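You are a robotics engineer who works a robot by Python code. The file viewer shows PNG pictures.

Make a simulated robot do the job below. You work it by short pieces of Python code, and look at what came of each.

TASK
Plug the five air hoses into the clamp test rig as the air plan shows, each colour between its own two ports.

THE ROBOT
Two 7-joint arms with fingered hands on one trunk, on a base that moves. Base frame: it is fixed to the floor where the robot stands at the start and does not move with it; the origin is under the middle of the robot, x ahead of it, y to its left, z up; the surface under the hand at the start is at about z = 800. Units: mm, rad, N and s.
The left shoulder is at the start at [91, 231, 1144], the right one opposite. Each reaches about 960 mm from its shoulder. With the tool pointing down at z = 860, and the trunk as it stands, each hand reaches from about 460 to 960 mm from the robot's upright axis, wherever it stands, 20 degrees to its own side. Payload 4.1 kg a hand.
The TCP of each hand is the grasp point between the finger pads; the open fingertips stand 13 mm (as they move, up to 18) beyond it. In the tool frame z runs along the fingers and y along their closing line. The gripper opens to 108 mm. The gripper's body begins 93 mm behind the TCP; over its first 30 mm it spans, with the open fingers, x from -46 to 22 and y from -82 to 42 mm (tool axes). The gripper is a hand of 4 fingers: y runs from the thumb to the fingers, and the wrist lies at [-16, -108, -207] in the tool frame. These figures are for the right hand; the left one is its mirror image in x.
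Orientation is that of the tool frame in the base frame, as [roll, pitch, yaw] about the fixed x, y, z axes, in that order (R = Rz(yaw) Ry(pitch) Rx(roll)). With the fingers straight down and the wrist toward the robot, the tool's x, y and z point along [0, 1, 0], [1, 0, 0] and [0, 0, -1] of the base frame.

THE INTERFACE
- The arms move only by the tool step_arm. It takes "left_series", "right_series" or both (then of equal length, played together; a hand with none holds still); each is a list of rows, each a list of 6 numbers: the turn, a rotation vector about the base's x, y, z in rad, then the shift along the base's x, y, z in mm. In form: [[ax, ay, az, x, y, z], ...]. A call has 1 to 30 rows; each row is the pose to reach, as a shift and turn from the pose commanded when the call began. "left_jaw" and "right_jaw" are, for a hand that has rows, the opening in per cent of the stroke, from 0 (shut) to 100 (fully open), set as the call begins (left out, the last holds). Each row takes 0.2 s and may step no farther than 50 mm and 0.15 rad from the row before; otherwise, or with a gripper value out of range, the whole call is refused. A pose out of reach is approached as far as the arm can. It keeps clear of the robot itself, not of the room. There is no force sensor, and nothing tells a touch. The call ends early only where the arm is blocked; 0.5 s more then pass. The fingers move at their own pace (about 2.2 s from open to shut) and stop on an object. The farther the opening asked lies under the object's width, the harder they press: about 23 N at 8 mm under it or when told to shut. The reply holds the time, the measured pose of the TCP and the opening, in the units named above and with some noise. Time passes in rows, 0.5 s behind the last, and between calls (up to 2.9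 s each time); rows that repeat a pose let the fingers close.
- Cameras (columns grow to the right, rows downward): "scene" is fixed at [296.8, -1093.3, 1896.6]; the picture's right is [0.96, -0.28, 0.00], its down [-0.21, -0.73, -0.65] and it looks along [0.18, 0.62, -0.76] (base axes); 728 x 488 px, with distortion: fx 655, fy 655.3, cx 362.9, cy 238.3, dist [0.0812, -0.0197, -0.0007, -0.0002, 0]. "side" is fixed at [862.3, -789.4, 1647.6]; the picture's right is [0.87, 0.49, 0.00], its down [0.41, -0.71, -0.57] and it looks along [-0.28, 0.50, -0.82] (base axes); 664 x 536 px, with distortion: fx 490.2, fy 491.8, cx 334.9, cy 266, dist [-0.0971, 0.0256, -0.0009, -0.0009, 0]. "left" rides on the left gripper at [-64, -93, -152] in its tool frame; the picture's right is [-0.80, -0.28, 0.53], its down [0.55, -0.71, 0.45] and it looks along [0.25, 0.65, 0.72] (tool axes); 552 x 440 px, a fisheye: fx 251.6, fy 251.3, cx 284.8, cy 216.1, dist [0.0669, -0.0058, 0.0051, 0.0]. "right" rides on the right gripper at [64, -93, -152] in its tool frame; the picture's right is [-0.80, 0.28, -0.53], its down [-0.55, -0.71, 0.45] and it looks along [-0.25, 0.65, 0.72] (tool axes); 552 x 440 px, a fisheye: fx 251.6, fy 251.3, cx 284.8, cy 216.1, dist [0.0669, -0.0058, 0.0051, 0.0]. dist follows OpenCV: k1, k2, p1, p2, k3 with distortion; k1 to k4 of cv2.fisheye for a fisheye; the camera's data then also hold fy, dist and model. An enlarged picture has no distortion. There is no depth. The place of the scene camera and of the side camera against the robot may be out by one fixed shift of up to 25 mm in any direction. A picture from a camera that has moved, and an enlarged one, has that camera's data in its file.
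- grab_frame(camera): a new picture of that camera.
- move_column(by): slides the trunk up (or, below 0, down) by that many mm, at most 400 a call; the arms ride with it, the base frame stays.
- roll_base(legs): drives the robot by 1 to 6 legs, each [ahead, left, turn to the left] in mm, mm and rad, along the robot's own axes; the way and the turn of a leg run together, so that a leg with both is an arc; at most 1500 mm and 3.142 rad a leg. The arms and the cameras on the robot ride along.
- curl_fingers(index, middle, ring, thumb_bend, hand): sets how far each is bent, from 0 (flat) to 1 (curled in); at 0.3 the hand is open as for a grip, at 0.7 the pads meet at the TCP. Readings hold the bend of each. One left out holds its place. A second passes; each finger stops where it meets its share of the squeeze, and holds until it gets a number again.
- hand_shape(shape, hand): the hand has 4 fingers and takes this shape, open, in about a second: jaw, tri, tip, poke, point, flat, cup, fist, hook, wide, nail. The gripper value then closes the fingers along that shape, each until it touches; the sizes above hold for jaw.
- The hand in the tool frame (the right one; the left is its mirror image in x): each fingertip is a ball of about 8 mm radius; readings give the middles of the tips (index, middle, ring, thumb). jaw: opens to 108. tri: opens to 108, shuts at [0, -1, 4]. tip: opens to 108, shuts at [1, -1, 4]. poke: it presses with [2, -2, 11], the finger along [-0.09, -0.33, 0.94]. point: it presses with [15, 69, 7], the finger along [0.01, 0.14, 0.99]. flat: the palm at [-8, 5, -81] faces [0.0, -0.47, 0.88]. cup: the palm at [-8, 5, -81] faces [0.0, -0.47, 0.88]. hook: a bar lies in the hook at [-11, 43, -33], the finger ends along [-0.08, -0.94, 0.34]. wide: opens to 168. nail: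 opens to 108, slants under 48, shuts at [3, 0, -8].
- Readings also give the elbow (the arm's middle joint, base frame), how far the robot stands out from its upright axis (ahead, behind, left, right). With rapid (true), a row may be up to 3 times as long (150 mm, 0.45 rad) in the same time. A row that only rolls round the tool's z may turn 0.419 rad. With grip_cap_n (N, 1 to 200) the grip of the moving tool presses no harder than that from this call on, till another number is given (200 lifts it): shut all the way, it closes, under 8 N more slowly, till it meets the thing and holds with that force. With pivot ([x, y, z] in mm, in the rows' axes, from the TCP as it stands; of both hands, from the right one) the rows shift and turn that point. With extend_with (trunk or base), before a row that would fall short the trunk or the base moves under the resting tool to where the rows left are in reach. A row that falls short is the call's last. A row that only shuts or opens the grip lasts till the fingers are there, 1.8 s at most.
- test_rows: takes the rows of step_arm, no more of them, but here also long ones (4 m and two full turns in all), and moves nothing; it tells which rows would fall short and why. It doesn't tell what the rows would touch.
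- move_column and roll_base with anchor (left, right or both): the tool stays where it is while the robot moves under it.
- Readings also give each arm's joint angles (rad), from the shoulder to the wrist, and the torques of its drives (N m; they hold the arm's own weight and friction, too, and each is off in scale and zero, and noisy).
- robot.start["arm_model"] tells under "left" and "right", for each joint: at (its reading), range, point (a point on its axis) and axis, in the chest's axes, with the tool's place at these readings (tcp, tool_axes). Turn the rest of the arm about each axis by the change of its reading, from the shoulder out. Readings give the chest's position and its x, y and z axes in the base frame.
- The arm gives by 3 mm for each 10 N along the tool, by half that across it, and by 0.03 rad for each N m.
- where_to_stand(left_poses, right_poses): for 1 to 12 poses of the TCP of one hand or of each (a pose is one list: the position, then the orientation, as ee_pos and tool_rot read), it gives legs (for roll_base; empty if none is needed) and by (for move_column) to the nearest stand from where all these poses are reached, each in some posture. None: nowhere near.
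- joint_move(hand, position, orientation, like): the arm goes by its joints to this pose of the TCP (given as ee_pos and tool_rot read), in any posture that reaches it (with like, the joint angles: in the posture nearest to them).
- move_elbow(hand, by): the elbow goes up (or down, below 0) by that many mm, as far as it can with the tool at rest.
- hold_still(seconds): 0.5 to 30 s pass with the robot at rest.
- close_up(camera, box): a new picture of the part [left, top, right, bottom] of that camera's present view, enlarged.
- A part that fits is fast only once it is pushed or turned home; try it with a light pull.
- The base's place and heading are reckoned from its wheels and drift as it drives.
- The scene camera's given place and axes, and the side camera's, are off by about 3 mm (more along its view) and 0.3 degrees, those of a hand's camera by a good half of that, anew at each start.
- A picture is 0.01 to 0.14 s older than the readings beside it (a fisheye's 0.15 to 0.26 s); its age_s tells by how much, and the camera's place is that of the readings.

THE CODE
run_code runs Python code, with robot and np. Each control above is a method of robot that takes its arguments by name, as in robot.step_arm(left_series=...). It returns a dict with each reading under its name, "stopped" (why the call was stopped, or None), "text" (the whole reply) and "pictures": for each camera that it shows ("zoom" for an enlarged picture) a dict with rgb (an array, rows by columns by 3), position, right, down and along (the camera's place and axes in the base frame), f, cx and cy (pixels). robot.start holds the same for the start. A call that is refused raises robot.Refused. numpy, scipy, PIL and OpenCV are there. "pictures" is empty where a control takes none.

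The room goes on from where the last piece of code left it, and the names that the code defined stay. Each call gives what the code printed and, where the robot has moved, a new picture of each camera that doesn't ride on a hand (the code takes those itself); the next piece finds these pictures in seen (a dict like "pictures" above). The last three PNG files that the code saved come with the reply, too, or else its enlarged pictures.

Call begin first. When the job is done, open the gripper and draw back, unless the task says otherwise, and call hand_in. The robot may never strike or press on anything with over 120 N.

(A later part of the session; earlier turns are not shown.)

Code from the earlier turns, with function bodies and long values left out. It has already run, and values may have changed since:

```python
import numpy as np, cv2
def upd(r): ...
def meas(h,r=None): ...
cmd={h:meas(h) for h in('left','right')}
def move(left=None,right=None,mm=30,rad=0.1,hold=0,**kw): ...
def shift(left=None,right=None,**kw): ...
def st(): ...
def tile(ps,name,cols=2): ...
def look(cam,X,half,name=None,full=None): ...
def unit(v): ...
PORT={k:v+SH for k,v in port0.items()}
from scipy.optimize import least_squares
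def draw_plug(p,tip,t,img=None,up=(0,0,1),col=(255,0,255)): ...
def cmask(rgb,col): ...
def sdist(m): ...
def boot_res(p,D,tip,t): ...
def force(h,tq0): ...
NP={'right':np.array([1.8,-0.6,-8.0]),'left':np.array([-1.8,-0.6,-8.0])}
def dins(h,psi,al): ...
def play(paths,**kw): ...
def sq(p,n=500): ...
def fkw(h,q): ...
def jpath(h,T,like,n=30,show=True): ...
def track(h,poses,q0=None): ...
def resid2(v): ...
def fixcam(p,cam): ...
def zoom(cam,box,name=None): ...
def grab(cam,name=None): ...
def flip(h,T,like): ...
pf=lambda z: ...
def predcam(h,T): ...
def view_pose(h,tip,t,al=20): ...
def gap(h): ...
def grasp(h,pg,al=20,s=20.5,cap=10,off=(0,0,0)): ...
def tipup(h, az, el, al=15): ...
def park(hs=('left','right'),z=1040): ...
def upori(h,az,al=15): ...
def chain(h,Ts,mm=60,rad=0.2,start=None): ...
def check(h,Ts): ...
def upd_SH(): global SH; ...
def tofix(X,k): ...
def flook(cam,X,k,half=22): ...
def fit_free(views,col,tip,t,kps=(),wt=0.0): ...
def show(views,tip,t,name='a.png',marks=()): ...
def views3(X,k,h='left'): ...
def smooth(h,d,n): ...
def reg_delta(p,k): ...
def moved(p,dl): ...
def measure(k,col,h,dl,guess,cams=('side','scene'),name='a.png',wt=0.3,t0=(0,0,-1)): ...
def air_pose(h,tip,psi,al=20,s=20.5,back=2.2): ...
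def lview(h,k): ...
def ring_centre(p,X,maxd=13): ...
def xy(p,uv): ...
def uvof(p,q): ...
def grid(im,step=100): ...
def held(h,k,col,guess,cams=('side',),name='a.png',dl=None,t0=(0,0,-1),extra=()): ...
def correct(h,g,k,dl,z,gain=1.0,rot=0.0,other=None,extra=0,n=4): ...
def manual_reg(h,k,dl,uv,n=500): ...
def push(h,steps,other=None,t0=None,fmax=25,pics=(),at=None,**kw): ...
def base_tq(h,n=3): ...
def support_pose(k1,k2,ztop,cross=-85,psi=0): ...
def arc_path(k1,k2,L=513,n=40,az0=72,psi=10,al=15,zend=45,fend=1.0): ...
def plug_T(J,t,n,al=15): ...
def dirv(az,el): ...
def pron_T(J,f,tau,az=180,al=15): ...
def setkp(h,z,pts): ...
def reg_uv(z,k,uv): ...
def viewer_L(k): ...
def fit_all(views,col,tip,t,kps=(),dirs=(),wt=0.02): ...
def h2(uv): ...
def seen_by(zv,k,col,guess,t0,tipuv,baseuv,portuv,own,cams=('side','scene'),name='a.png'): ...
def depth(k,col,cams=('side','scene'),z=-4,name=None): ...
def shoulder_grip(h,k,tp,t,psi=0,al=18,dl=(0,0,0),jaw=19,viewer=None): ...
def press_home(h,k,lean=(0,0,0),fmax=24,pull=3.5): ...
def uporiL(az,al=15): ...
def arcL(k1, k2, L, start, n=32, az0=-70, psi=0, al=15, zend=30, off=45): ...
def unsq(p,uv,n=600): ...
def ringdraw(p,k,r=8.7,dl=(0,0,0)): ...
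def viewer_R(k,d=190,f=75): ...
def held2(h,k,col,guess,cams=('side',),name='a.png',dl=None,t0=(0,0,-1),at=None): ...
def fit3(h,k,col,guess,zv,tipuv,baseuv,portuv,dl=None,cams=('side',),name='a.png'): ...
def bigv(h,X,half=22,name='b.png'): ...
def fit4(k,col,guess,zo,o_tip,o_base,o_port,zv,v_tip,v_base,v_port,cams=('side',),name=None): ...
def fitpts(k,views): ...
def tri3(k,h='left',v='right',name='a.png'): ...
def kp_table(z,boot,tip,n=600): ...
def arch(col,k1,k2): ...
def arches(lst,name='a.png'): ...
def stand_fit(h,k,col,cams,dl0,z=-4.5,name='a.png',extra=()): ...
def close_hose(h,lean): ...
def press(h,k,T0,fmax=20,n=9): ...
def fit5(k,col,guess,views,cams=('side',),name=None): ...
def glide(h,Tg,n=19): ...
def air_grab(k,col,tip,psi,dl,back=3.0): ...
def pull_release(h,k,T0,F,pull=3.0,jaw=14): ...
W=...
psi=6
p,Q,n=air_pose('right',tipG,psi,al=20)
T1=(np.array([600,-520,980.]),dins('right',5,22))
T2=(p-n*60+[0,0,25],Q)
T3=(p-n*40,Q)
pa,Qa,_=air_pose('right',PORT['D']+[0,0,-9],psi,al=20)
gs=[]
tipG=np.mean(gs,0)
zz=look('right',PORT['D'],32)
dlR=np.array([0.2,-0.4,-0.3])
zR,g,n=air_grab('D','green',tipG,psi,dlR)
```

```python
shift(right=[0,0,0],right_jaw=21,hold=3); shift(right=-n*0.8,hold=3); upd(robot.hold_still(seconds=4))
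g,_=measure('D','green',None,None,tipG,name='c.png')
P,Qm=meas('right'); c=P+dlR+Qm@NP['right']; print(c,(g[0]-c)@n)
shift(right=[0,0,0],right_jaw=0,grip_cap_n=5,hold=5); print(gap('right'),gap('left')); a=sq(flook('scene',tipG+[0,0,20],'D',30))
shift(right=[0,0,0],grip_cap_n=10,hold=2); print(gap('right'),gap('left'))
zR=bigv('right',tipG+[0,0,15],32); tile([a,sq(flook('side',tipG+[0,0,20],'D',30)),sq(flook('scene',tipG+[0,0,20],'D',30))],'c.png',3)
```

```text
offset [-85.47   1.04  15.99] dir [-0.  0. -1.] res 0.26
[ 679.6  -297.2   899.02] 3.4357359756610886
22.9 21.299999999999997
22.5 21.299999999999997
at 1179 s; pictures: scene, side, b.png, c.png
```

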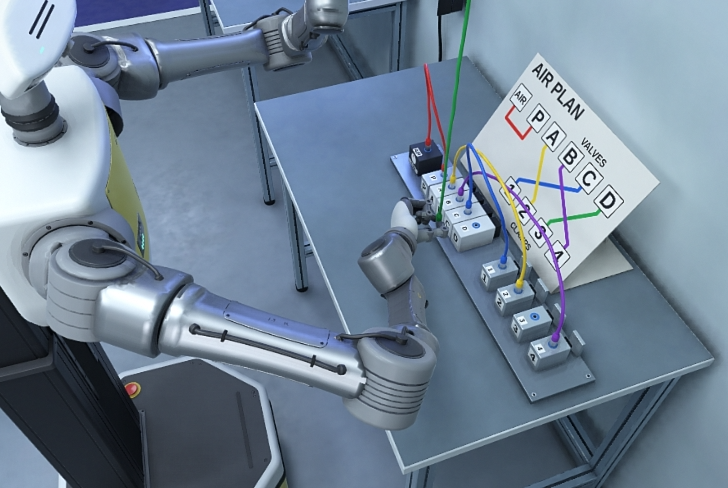

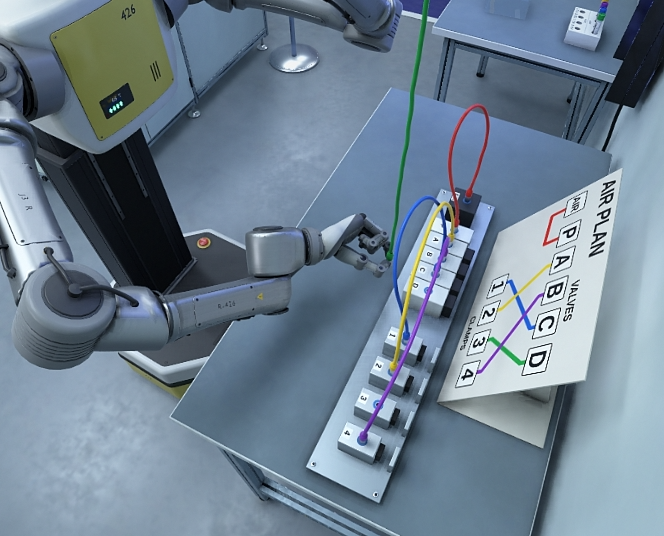

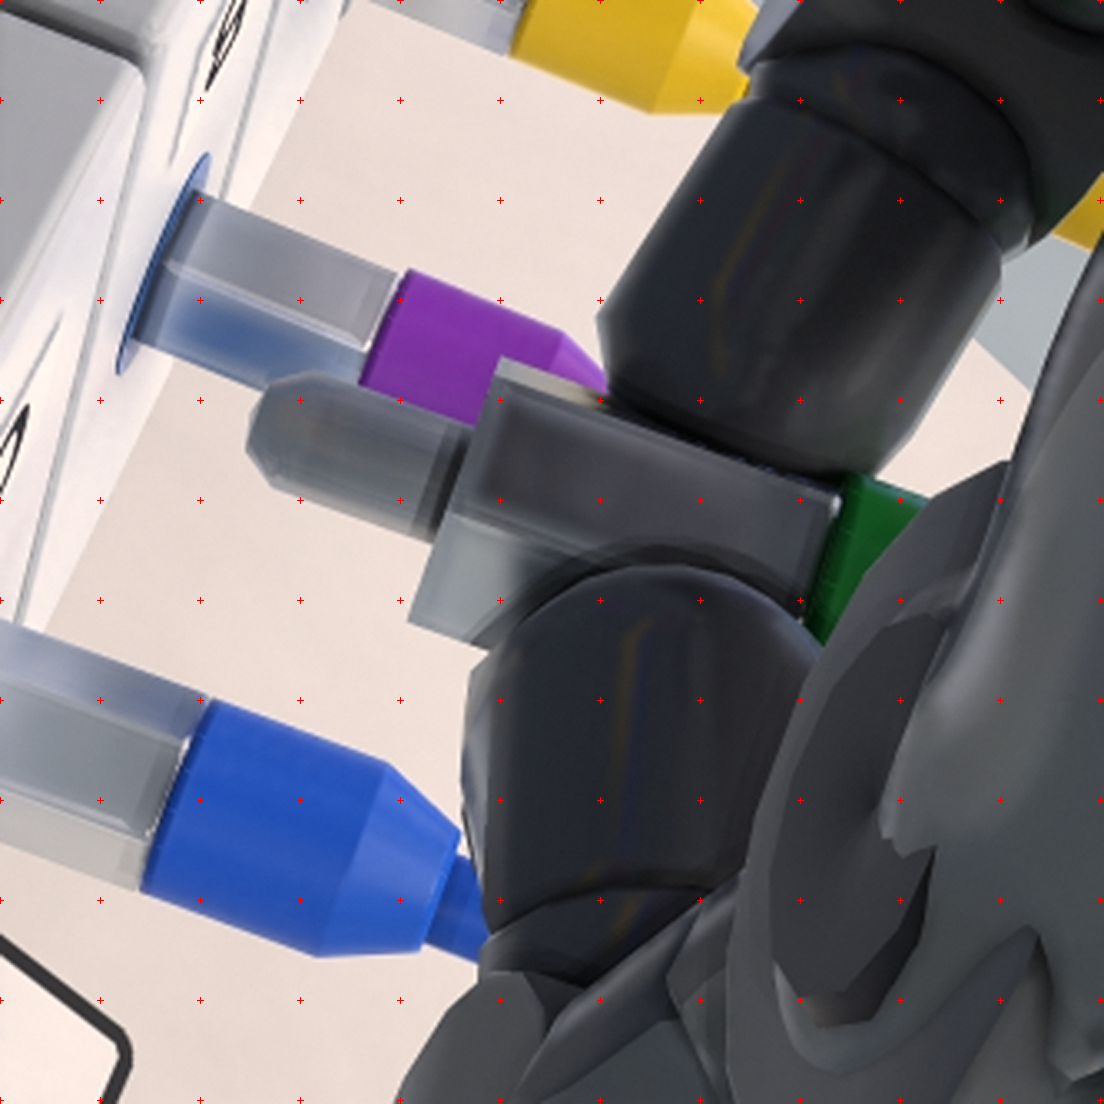

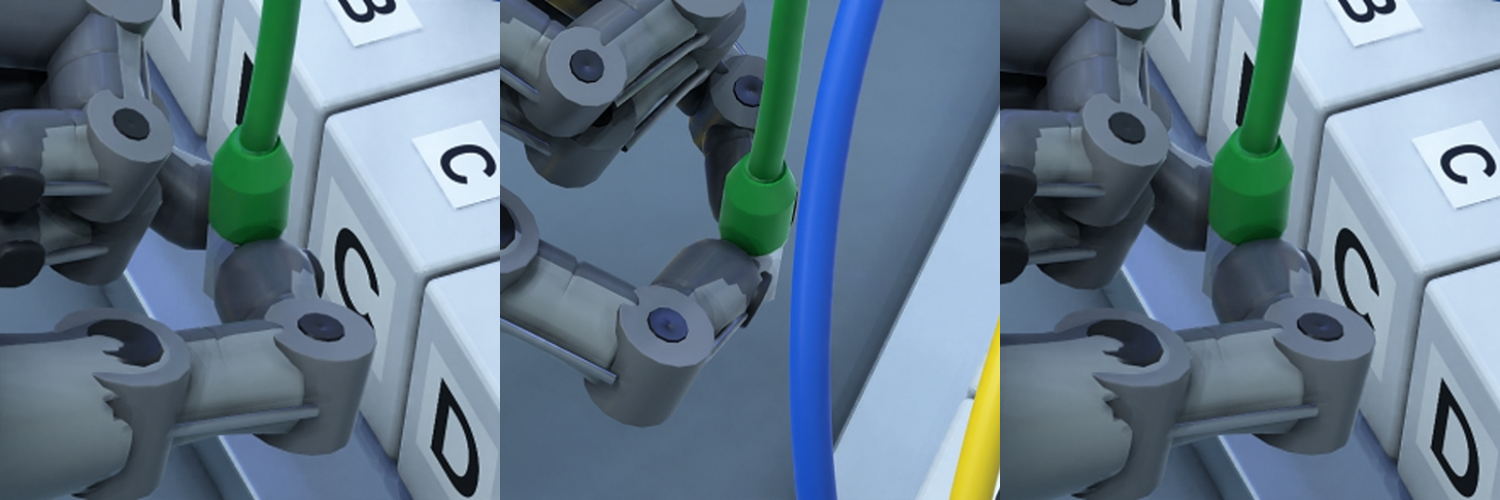

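```python
setkp('right',zR,[((256,424),0.3),((454,489),10),((797,611),26)])
g,dl=held2('right','D','green',g[0],cams=('side','scene'),dl=dlR,name=None,at=tipG+[0,0,15])
d=PORT['D']+[0,0,15]-g[0]; print(d)
shift(left=[0,0,-3],right=[0,0,0])
shift(left=[d[0]-42,d[1],d[2]-4],right=d,mm=7,hold=2); print(gap('right'),gap('left'))
zR=bigv('right',PORT['D']+[0,0,10],32)
g,dl=held2('right','D','green',PORT['D']+[0,0,15],cams=('side','scene')); st()
```

```text
offset [-84.86   1.6   16.39] tilt [ 1.14 -2.14] res 0.19
[84.86 -1.6  -1.39]
22.5 20.1
reg [ 0.35 -0.18  1.08] 17.2 offset [ 1.07 -0.11 14.43] tilt [ 2.41 -1.55] res 0.32
left [ 722.2 -305.1 1455.3] err [-0.66 -0.5   0.69] rot err deg [ 0.27  0.1  -0.19] w 5.2 q [1.197, 0.55, -0.506, 1.883, 0.265, -0.887, 2.541] elb [459.2, 43.0, 1128.1]
right [ 773.  -297.7  896.5] err [ 2.12 -0.8  -1.9 ] rot err deg [-0.09 -0.21  0.05] w 7.4 q [0.979, 0.656, -1.234, 1.323, -1.365, 0.003, 1.213] elb [405.6, -694.9, 1050.5]
base [7.5, -300.2, -0.006] chest [13.0, -300.1, 1199.0] t 1184.3
at 1184 s; pictures: scene, side, b.png, a.png
```

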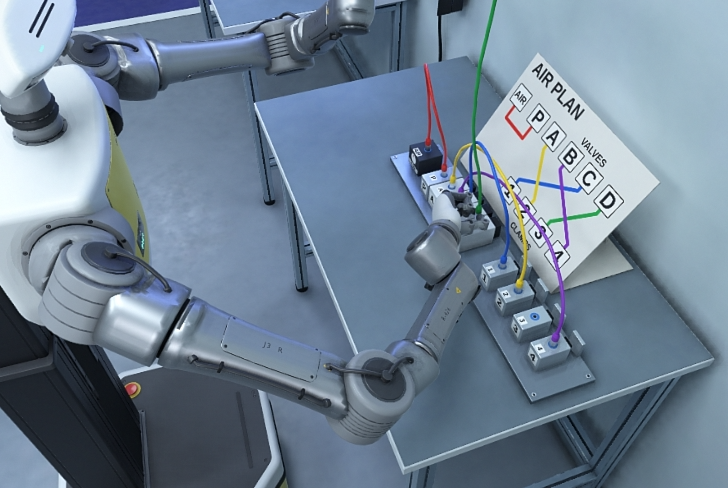

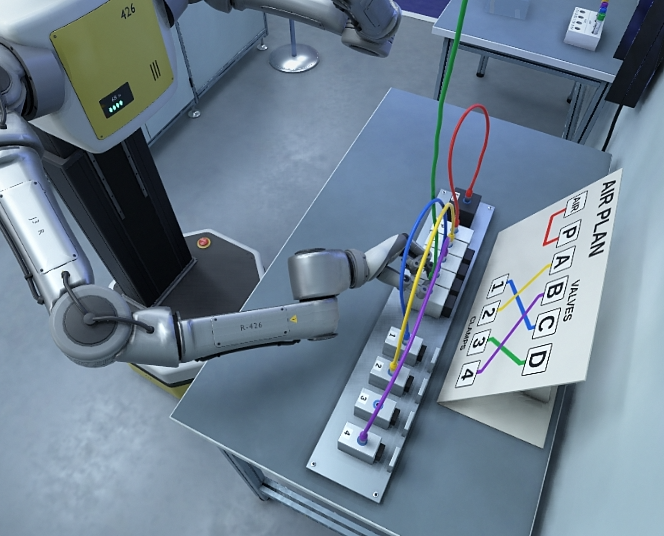

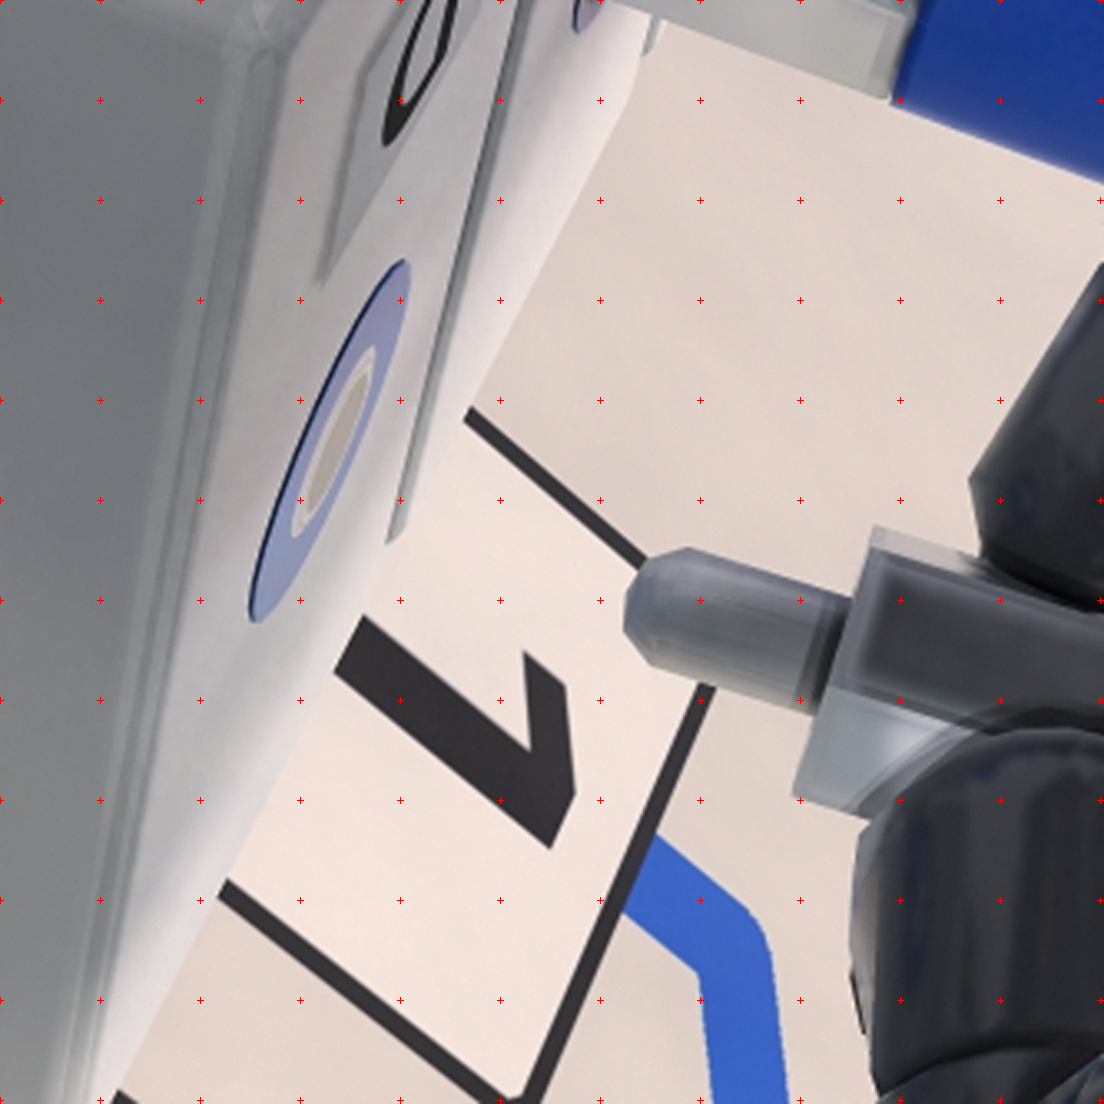

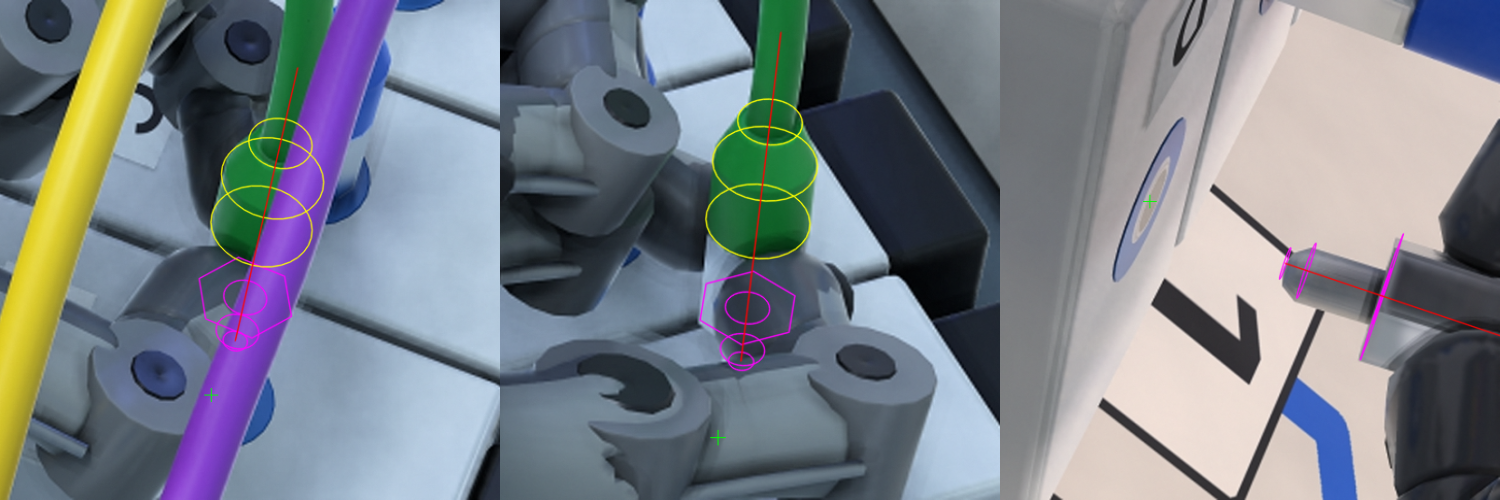

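```python
setkp('right',zR,[((633,598),0.3),((834,659),10),((1179,769),26)])
upd(robot.move_elbow(hand='right',by=110)); shift(right=[0,0,0],hold=1); st()
g,dl=held2('right','D','green',g[0],cams=('side','scene'),name=None)
e=correct('right',g,'D',dl,11,rot=0.85,other='left')
g,dl=held2('right','D','green',e,cams=('side','scene')); print(gap('right'),gap('left')); st()
```

```text
left [ 722.1 -305.1 1455.3] err [-0.76 -0.5   0.69] rot err deg [ 0.27  0.1  -0.19] w 5.2 q [1.197, 0.55, -0.506, 1.883, 0.265, -0.887, 2.541] elb [459.2, 43.0, 1128.1]
right [ 772.9 -297.6  896.5] err [ 2.02 -0.7  -1.9 ] rot err deg [-0.09 -0.21  0.05] w 6.9 q [0.979, 0.656, -1.236, 1.323, -1.365, 0.003, 1.213] elb [405.6, -694.9, 1050.5]
base [7.5, -300.2, -0.006] chest [13.0, -300.1, 1199.0] t 1186.1
reg [ 0.33 -0.16  1.05] 17.3 offset [-0.38 -1.86 14.65] tilt [-0.23 -5.22] res 0.34
reg [ 0.03 -0.1  -0.5 ] 17.3 offset [-0.37  3.12 12.53] tilt [2.44 1.86] res 0.29
22.2 20.1
left [ 721.9 -304.4 1450. ] err [-0.96  0.2  -0.96] rot err deg [ 0.27  0.1  -0.19] w 5.2 q [1.189, 0.548, -0.504, 1.888, 0.258, -0.885, 2.539] elb [455.9, 44.3, 1128.6]
right [ 772.  -295.7  895.2] err [0.81 1.03 0.28] rot err deg [-0.17  0.03 -0.08] w 7.7 q [0.787, 0.555, -0.951, 1.306, -1.314, 0.127, 0.951] elb [368.1, -683.0, 985.9]
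base [7.5, -300.2, -0.006] chest [12.8, -300.1, 1199.0] t 1188.4
at 1188 s; pictures: scene, side, a.png
```

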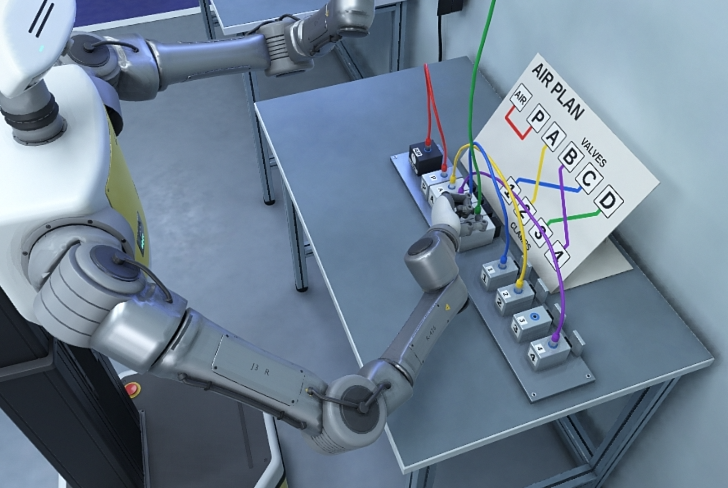

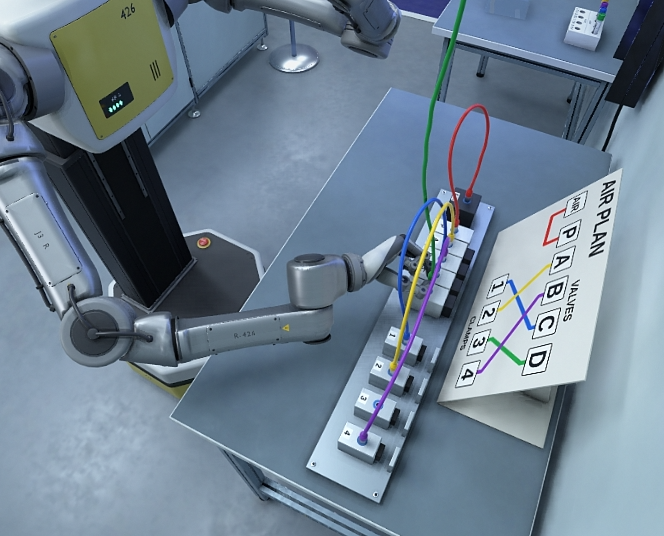

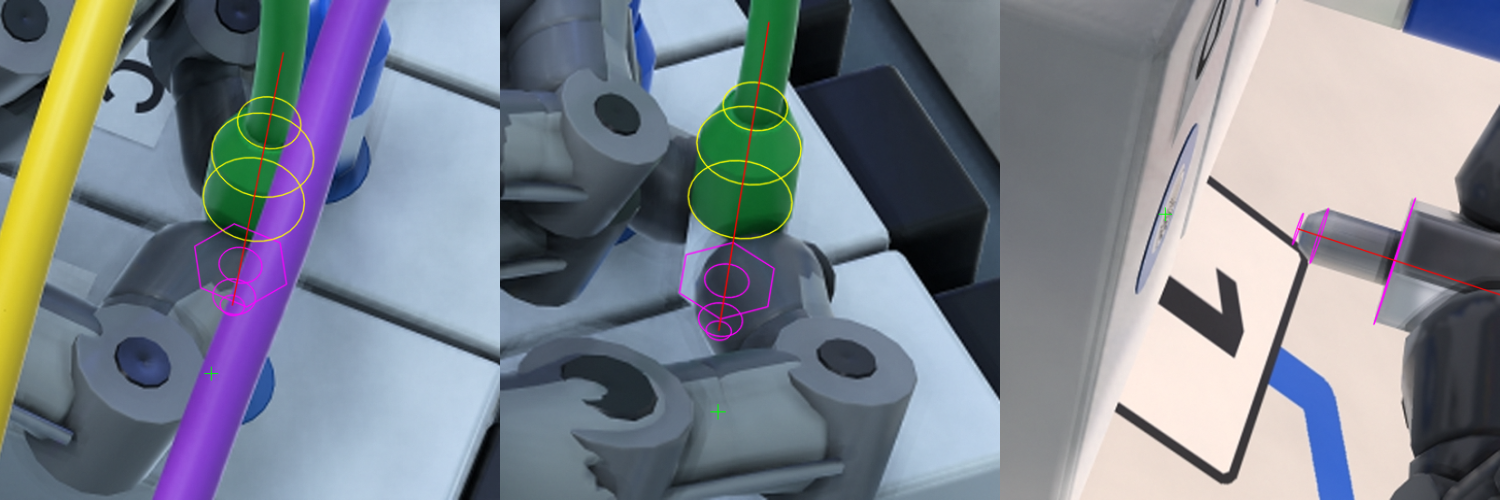

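```python
e=correct('right',g,'D',dl,11,rot=0.85,other='left')
for i in range(2):
    g,dl=held2('right','D','green',e,cams=('side','scene'))
print(gap('right'),gap('left')); st()
tile([sq(flook('side',PORT['D']+[0,0,25],'D',14),700),sq(flook('scene',PORT['D']+[0,0,25],'D',16),700)],'b.png')
```

```text
reg [-0.69  0.68 -0.78] 17.3 offset [-0.52 -0.98 10.51] tilt [0.73 0.47] res 0.26
reg [-0.68  0.67 -0.78] 17.2 offset [-0.35 -0.94 10.49] tilt [0.94 0.51] res 0.27
22.2 20.1
left [ 721.8 -304.5 1449.7] err [-1.06  0.1   0.28] rot err deg [ 0.27  0.1  -0.19] w 5.2 q [1.185, 0.546, -0.504, 1.887, 0.257, -0.883, 2.539] elb [456.4, 42.6, 1125.7]
right [ 772.5 -300.1  894. ] err [ 0.26 -0.76  0.69] rot err deg [-0.27 -0.   -0.1 ] w 7.7 q [0.873, 0.613, -1.073, 1.311, -1.339, 0.096, 1.103] elb [387.0, -693.1, 1018.1]
base [7.5, -300.2, -0.006] chest [12.9, -300.1, 1199.0] t 1189.9
at 1190 s; pictures: scene, side, a.png, b.png
```

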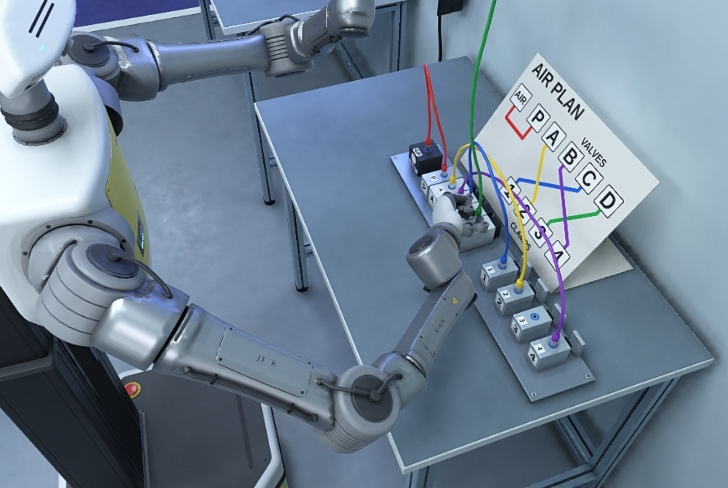

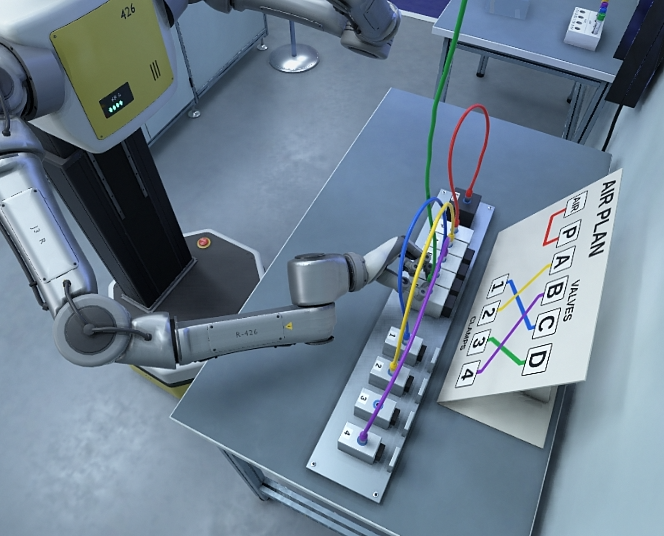

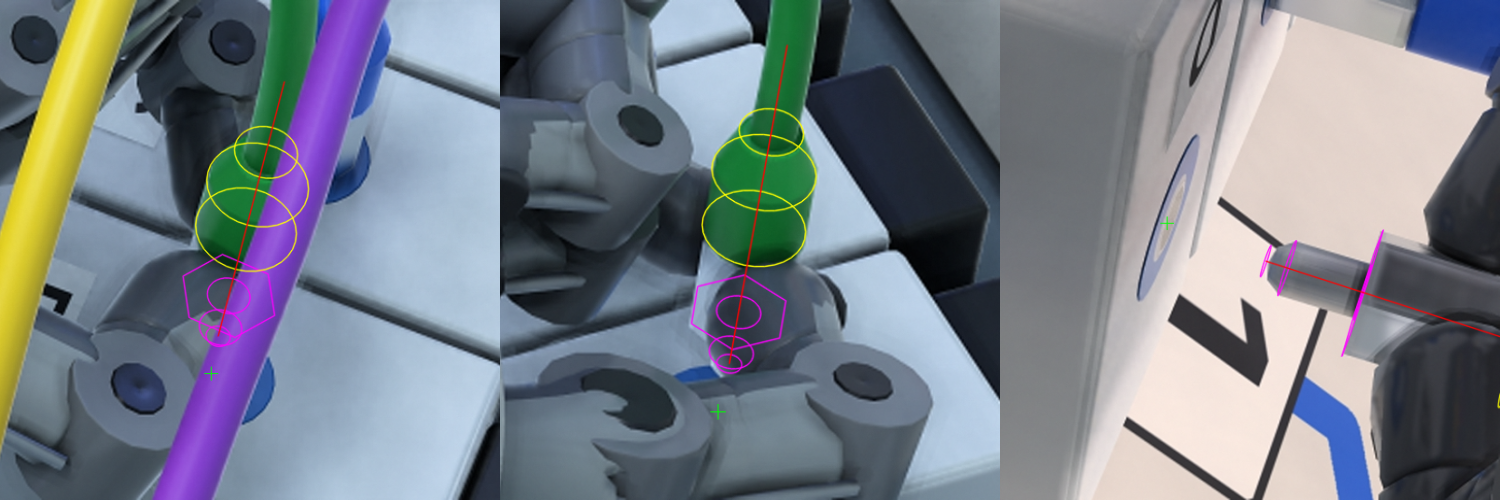

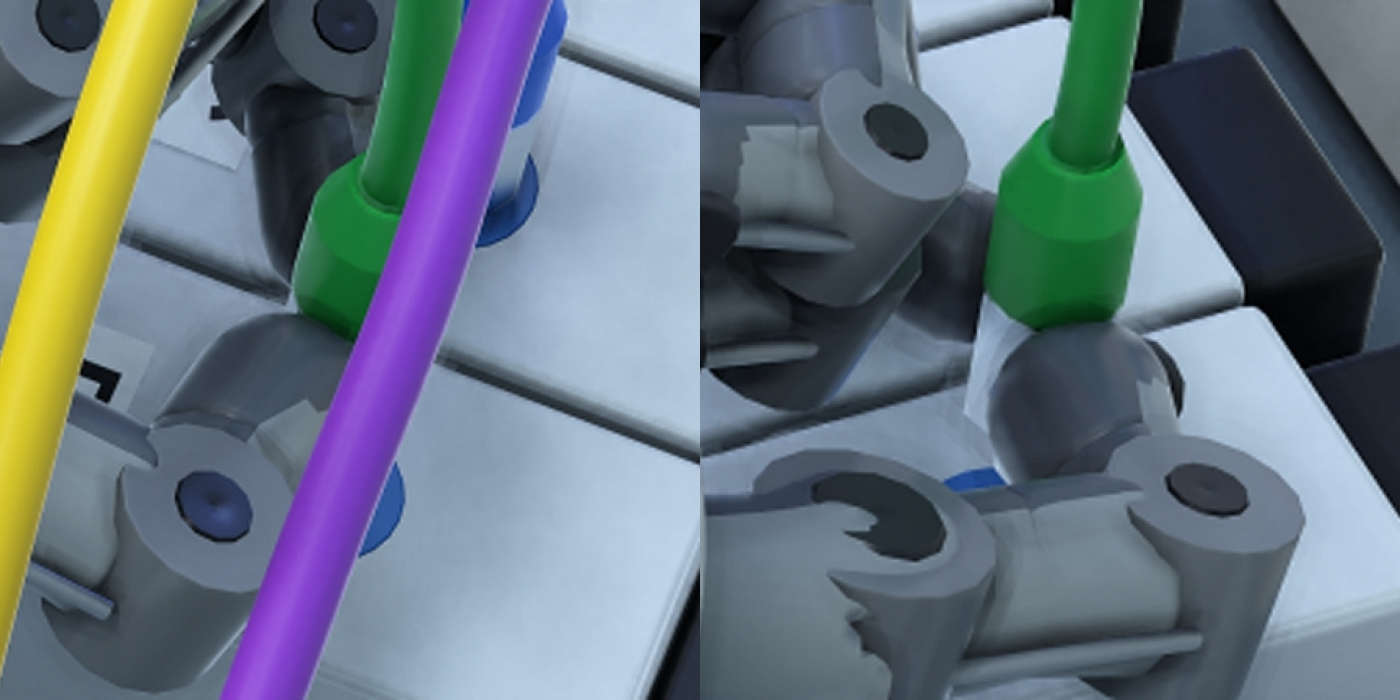

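```python
e=correct('right',g,'D',dl,3.5,gain=0.8,rot=0.0,other='left',extra=-2)
T0=base_tq('right',3)
ims=push('right',[2.5,2,2,2,1.5,1.5,1.5],other='left',t0=T0,fmax=7.0,pics=(0,1,2,3,5,6),at=PORT['D']+[0,0,8])
tile(ims,'a.png',3)
tp,t,V=depth('D','green'); show(V,tp,t,'b.png'); print(gap('left'),gap('right')); st()
```

```text
2.5 F [-0.1  0.3 -0.1] lag [-0.6  0.4 -2.7] tips [3.2, 9.6, -8.1] [2.2, -11.4, -8.9]
4.5 F [-2.3 -1.2  0.8] lag [-1.2  1.6  0.1] tips [3.2, 9.6, -8.1] [2.2, -11.4, -8.9]
6.5 F [-1.8  0.3  2.1] lag [-0.9  1.5  2.1] tips [3.2, 9.6, -8.1] [2.2, -11.4, -8.9]
8.5 F [-2.5 -0.8  4.3] lag [-0.5  0.8  1.7] tips [3.2, 9.6, -8.1] [2.2, -11.4, -8.9]
10.0 F [-2.4 -0.3  6.8] lag [-0.2  1.3  2.8] tips [3.2, 9.6, -8.1] [2.2, -11.4, -8.9]
11.5 F [-0.5  0.1  6.4] lag [-0.8  0.7  1.7] tips [3.2, 9.6, -8.1] [2.2, -11.4, -8.9]
13.0 F [0.5 1.  5.5] lag [0.6 2.3 2.4] tips [3.1, 9.5, -8.8] [2.2, -11.4, -8.9]
tip z -4.0 tilt [-0.  0.] res 2.16
20.1 20.9
left [ 721.9 -304.7 1431.5] err [-0.96 -0.1   0.06] rot err deg [ 0.27  0.1  -0.19] w 5.2 q [1.15, 0.539, -0.513, 1.899, 0.225, -0.866, 2.546] elb [455.0, 45.8, 1111.0]
right [ 773.1 -296.3  876. ] err [0.58 2.28 2.38] rot err deg [-0.31 -0.06 -0.04] w 6.1 q [0.806, 0.555, -0.99, 1.271, -1.311, 0.14, 0.977] elb [376.1, -678.6, 988.8]
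base [7.5, -300.2, -0.006] chest [11.4, -298.5, 1198.2] t 1199.0
at 1199 s; pictures: scene, side, a.png, b.png
```

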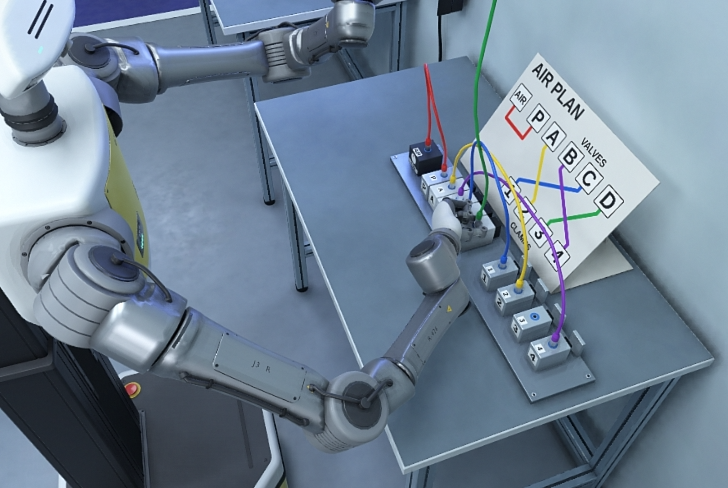

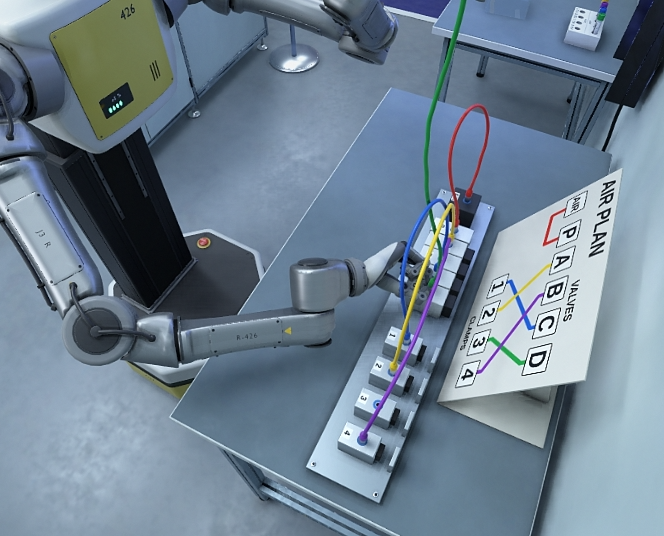

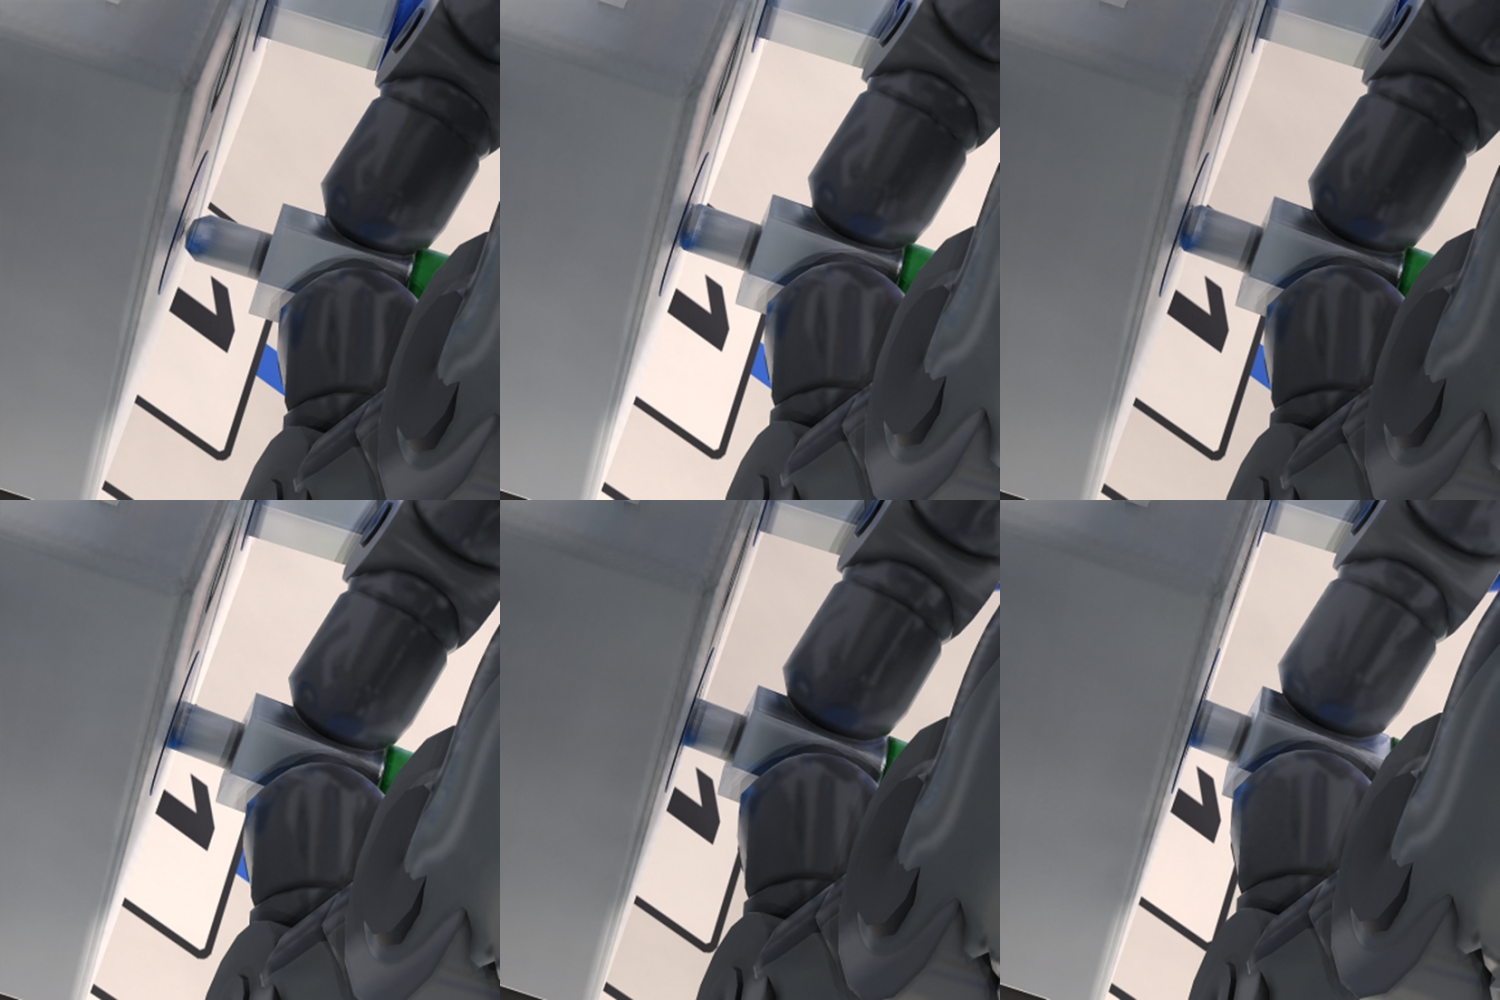

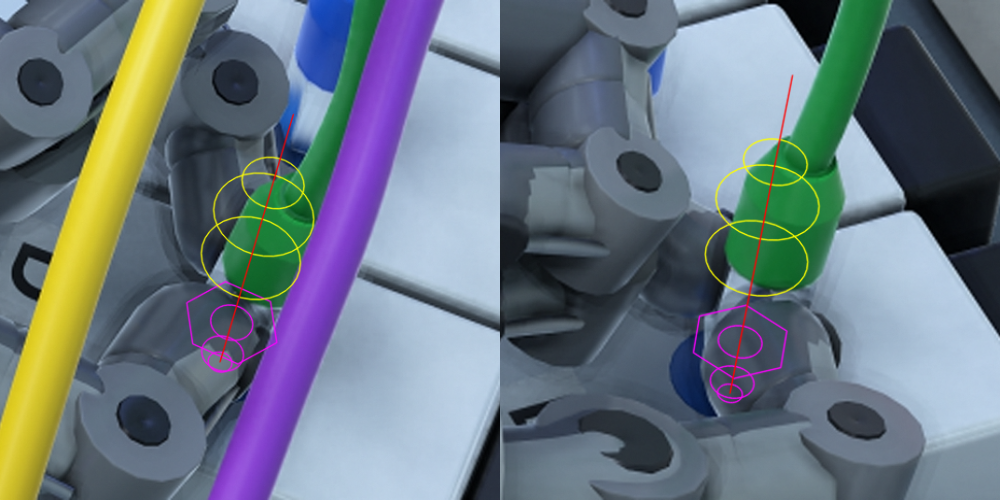

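```python
def depth2(k,col,cams=('side','scene'),z=-4.5):
    V=[flook(c,PORT[k]+[0,0,24],k) for c in cams]; Ds=[sdist(cmask(p['rgb'],col)) for p in V]
    def mk(v): t=unit([v[1]/30,v[2]/30,-1]); return PORT[k]+t*(-v[0]),t
    fn=lambda v:np.concatenate([boot_res(p,D,*mk(v)) for p,D in zip(V,Ds)]+[v[1:]*0.1])
    f=min((least_squares(fn,[z,a,b],loss='soft_l1',f_scale=0.3) for a in(-2.5,0.1,2.5) for b in(-2,0.1,2)),key=lambda f:f.cost)
    tp,t=mk(f.x); print('tip z',round(f.x[0],1),'tilt',np.degrees(t[:2]).round(1),'res',np.median(np.abs(f.fun)).round(2)); return tp,t,V
shift(right=[-2.2,-0.3,-0.3],left=[0,0,3.0]); print(force('right',T0))
push('right',[1.5],t0=T0,fmax=8.5)
tp,t,V=depth2('D','green'); ims=[sq(look('right',PORT['D']+[0,0,10],38))]
shift(right=[0,0,3.0]); print(force('right',T0))
shift(right=[0,0,0],right_jaw=16,hold=3); print(gap('right'),gap('left'))
ims.append(sq(look('right',PORT['D']+[0,0,12],38)))
tp,t,V=depth2('D','green'); ims+=[sq(draw_plug(v,tp,t)) for v in V]
tile(ims,'b.png',2)
```

```text
[2.33 1.72 4.92]
1.5 F [ 0.2 -1.1  6.1] lag [0.7 0.6 2.6] tips [3.1, 9.5, -8.8] [2.2, -11.4, -8.9]
tip z -5.0 tilt [-0.1  1.5] res 0.2
[0.39 0.99 1.32]
34.5 20.1
tip z -3.9 tilt [-2.4  1.2] res 0.3
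at 1203 s; pictures: scene, side, b.png
```

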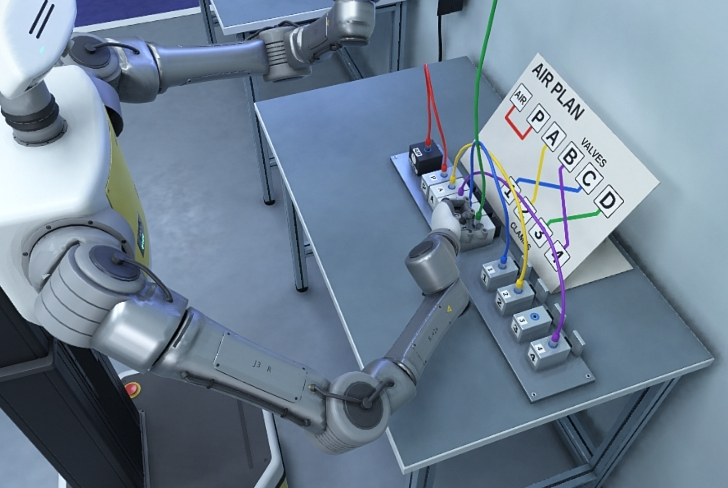

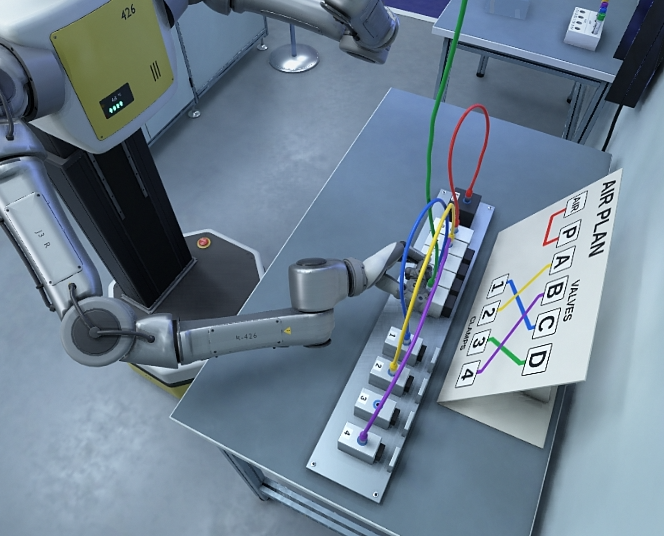

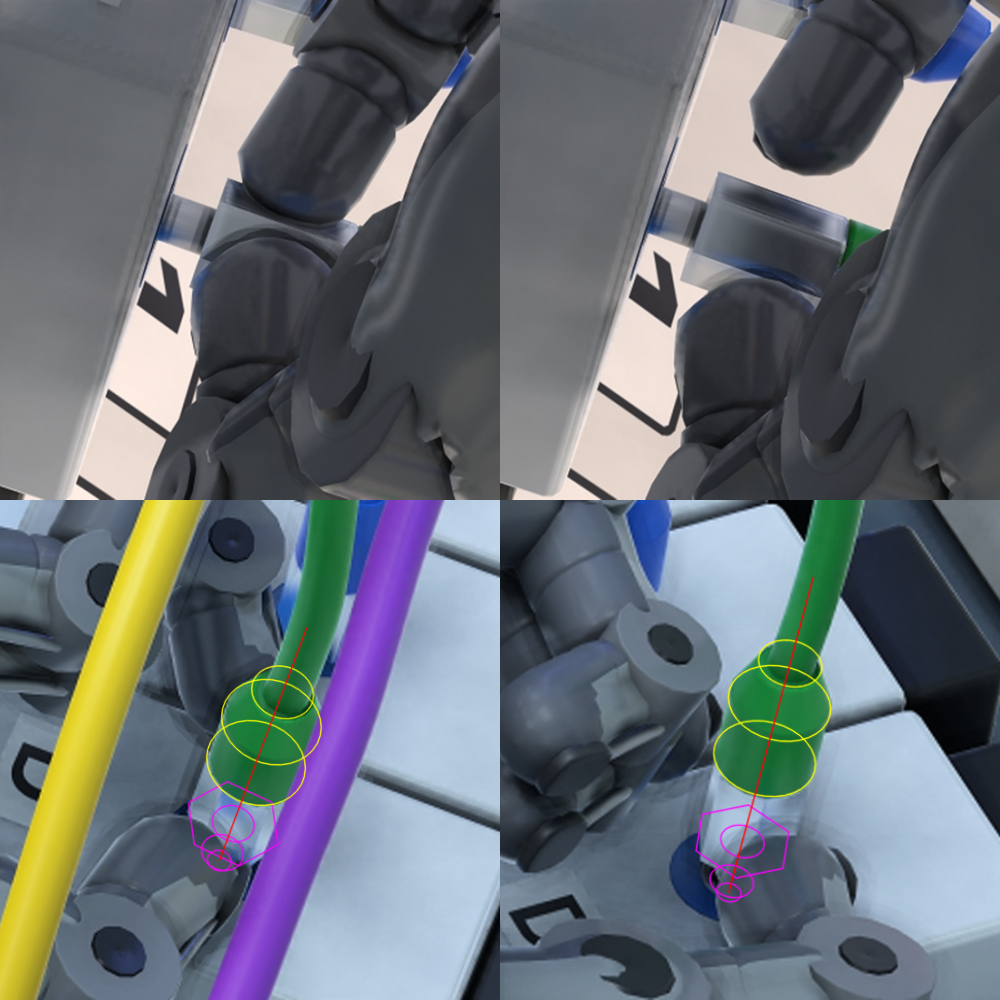

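```python
top=tp-t*44
p,Q,n=air_pose('right',top-np.array([0,0.3,0.3]),psi,al=18,s=5.8,back=-2.3)
move(right=(cmd['right'][0]+[0,0,p[2]-cmd['right'][0][2]],cmd['right'][1]),mm=8); move(right=(p,Q),mm=3,rad=0.04,hold=1)
tpo,c,dl=stand_fit('right','D','green',('side','scene'),dlR); st(); print(top-PORT['D'])
```

```text
reg (array([-0.35,  0.49,  0.4 ]), np.float64(17.153296873207168))
tip z -4.7 top [ 2.6  1.4 39.2] pinch [ 3.2  1.8 46.5] res 0.85
left [ 722.6 -305.  1433.3] err [-0.26 -0.4  -1.14] rot err deg [ 0.27  0.1  -0.19] w 5.2 q [1.154, 0.541, -0.511, 1.899, 0.23, -0.869, 2.545] elb [451.0, 46.8, 1112.9]
right [ 780.1 -295.8  908. ] err [-0.3   1.05 -0.04] rot err deg [-0.39  0.08  0.2 ] w 18.6 q [0.918, 0.62, -1.094, 1.306, -1.456, 0.082, 1.185] elb [396.1, -687.3, 1030.1]
base [7.5, -300.2, -0.006] chest [13.1, -298.7, 1197.9] t 1206.8
[ 1.65 -0.82 40.1 ]
at 1207 s; pictures: scene, side, a.png
```

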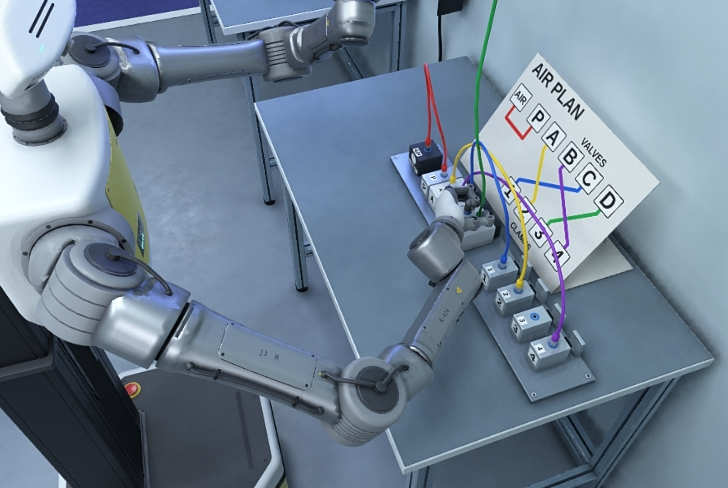

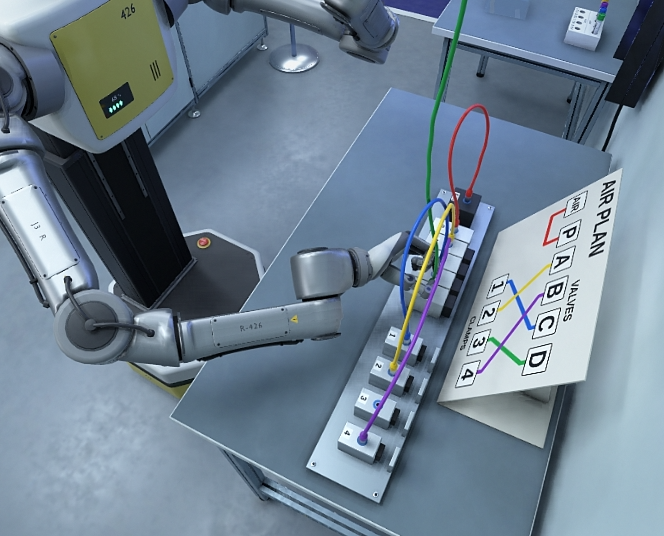

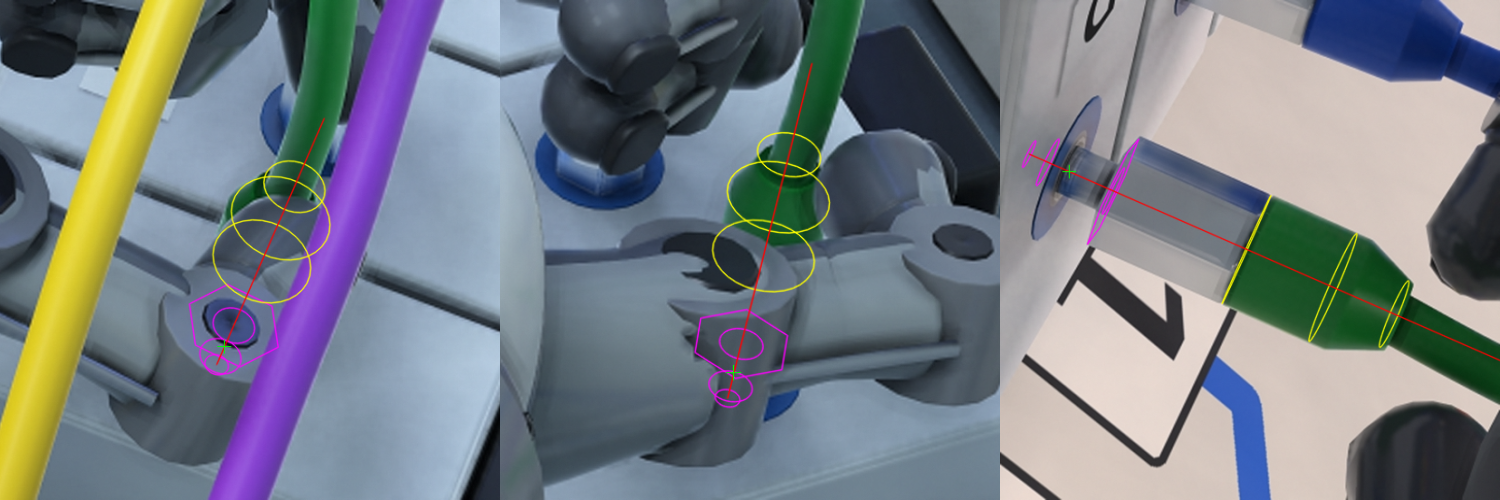

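```python
import inspect
shift(right=[1.2,-1.3,-1.0],left=[0,0,-3],hold=1)
i0=sq(look('right',PORT['D']+[0,0,20],38),400)
T0=close_hose('right',(-1.8,0,0))
i1=sq(look('right',PORT['D']+[0,0,20],38),400)
i2=sq(look('side',PORT['D']+[0,0,20],45),400)
tile([i0,i1,i2],'a.png') if 'name' not in inspect.signature(tile).parameters else tile([i0,i1,i2],name='a.png')
```

```text
closed 18.0 [-1.5 -1.4  1.8]
at 1213 s; pictures: scene, side, a.png
```

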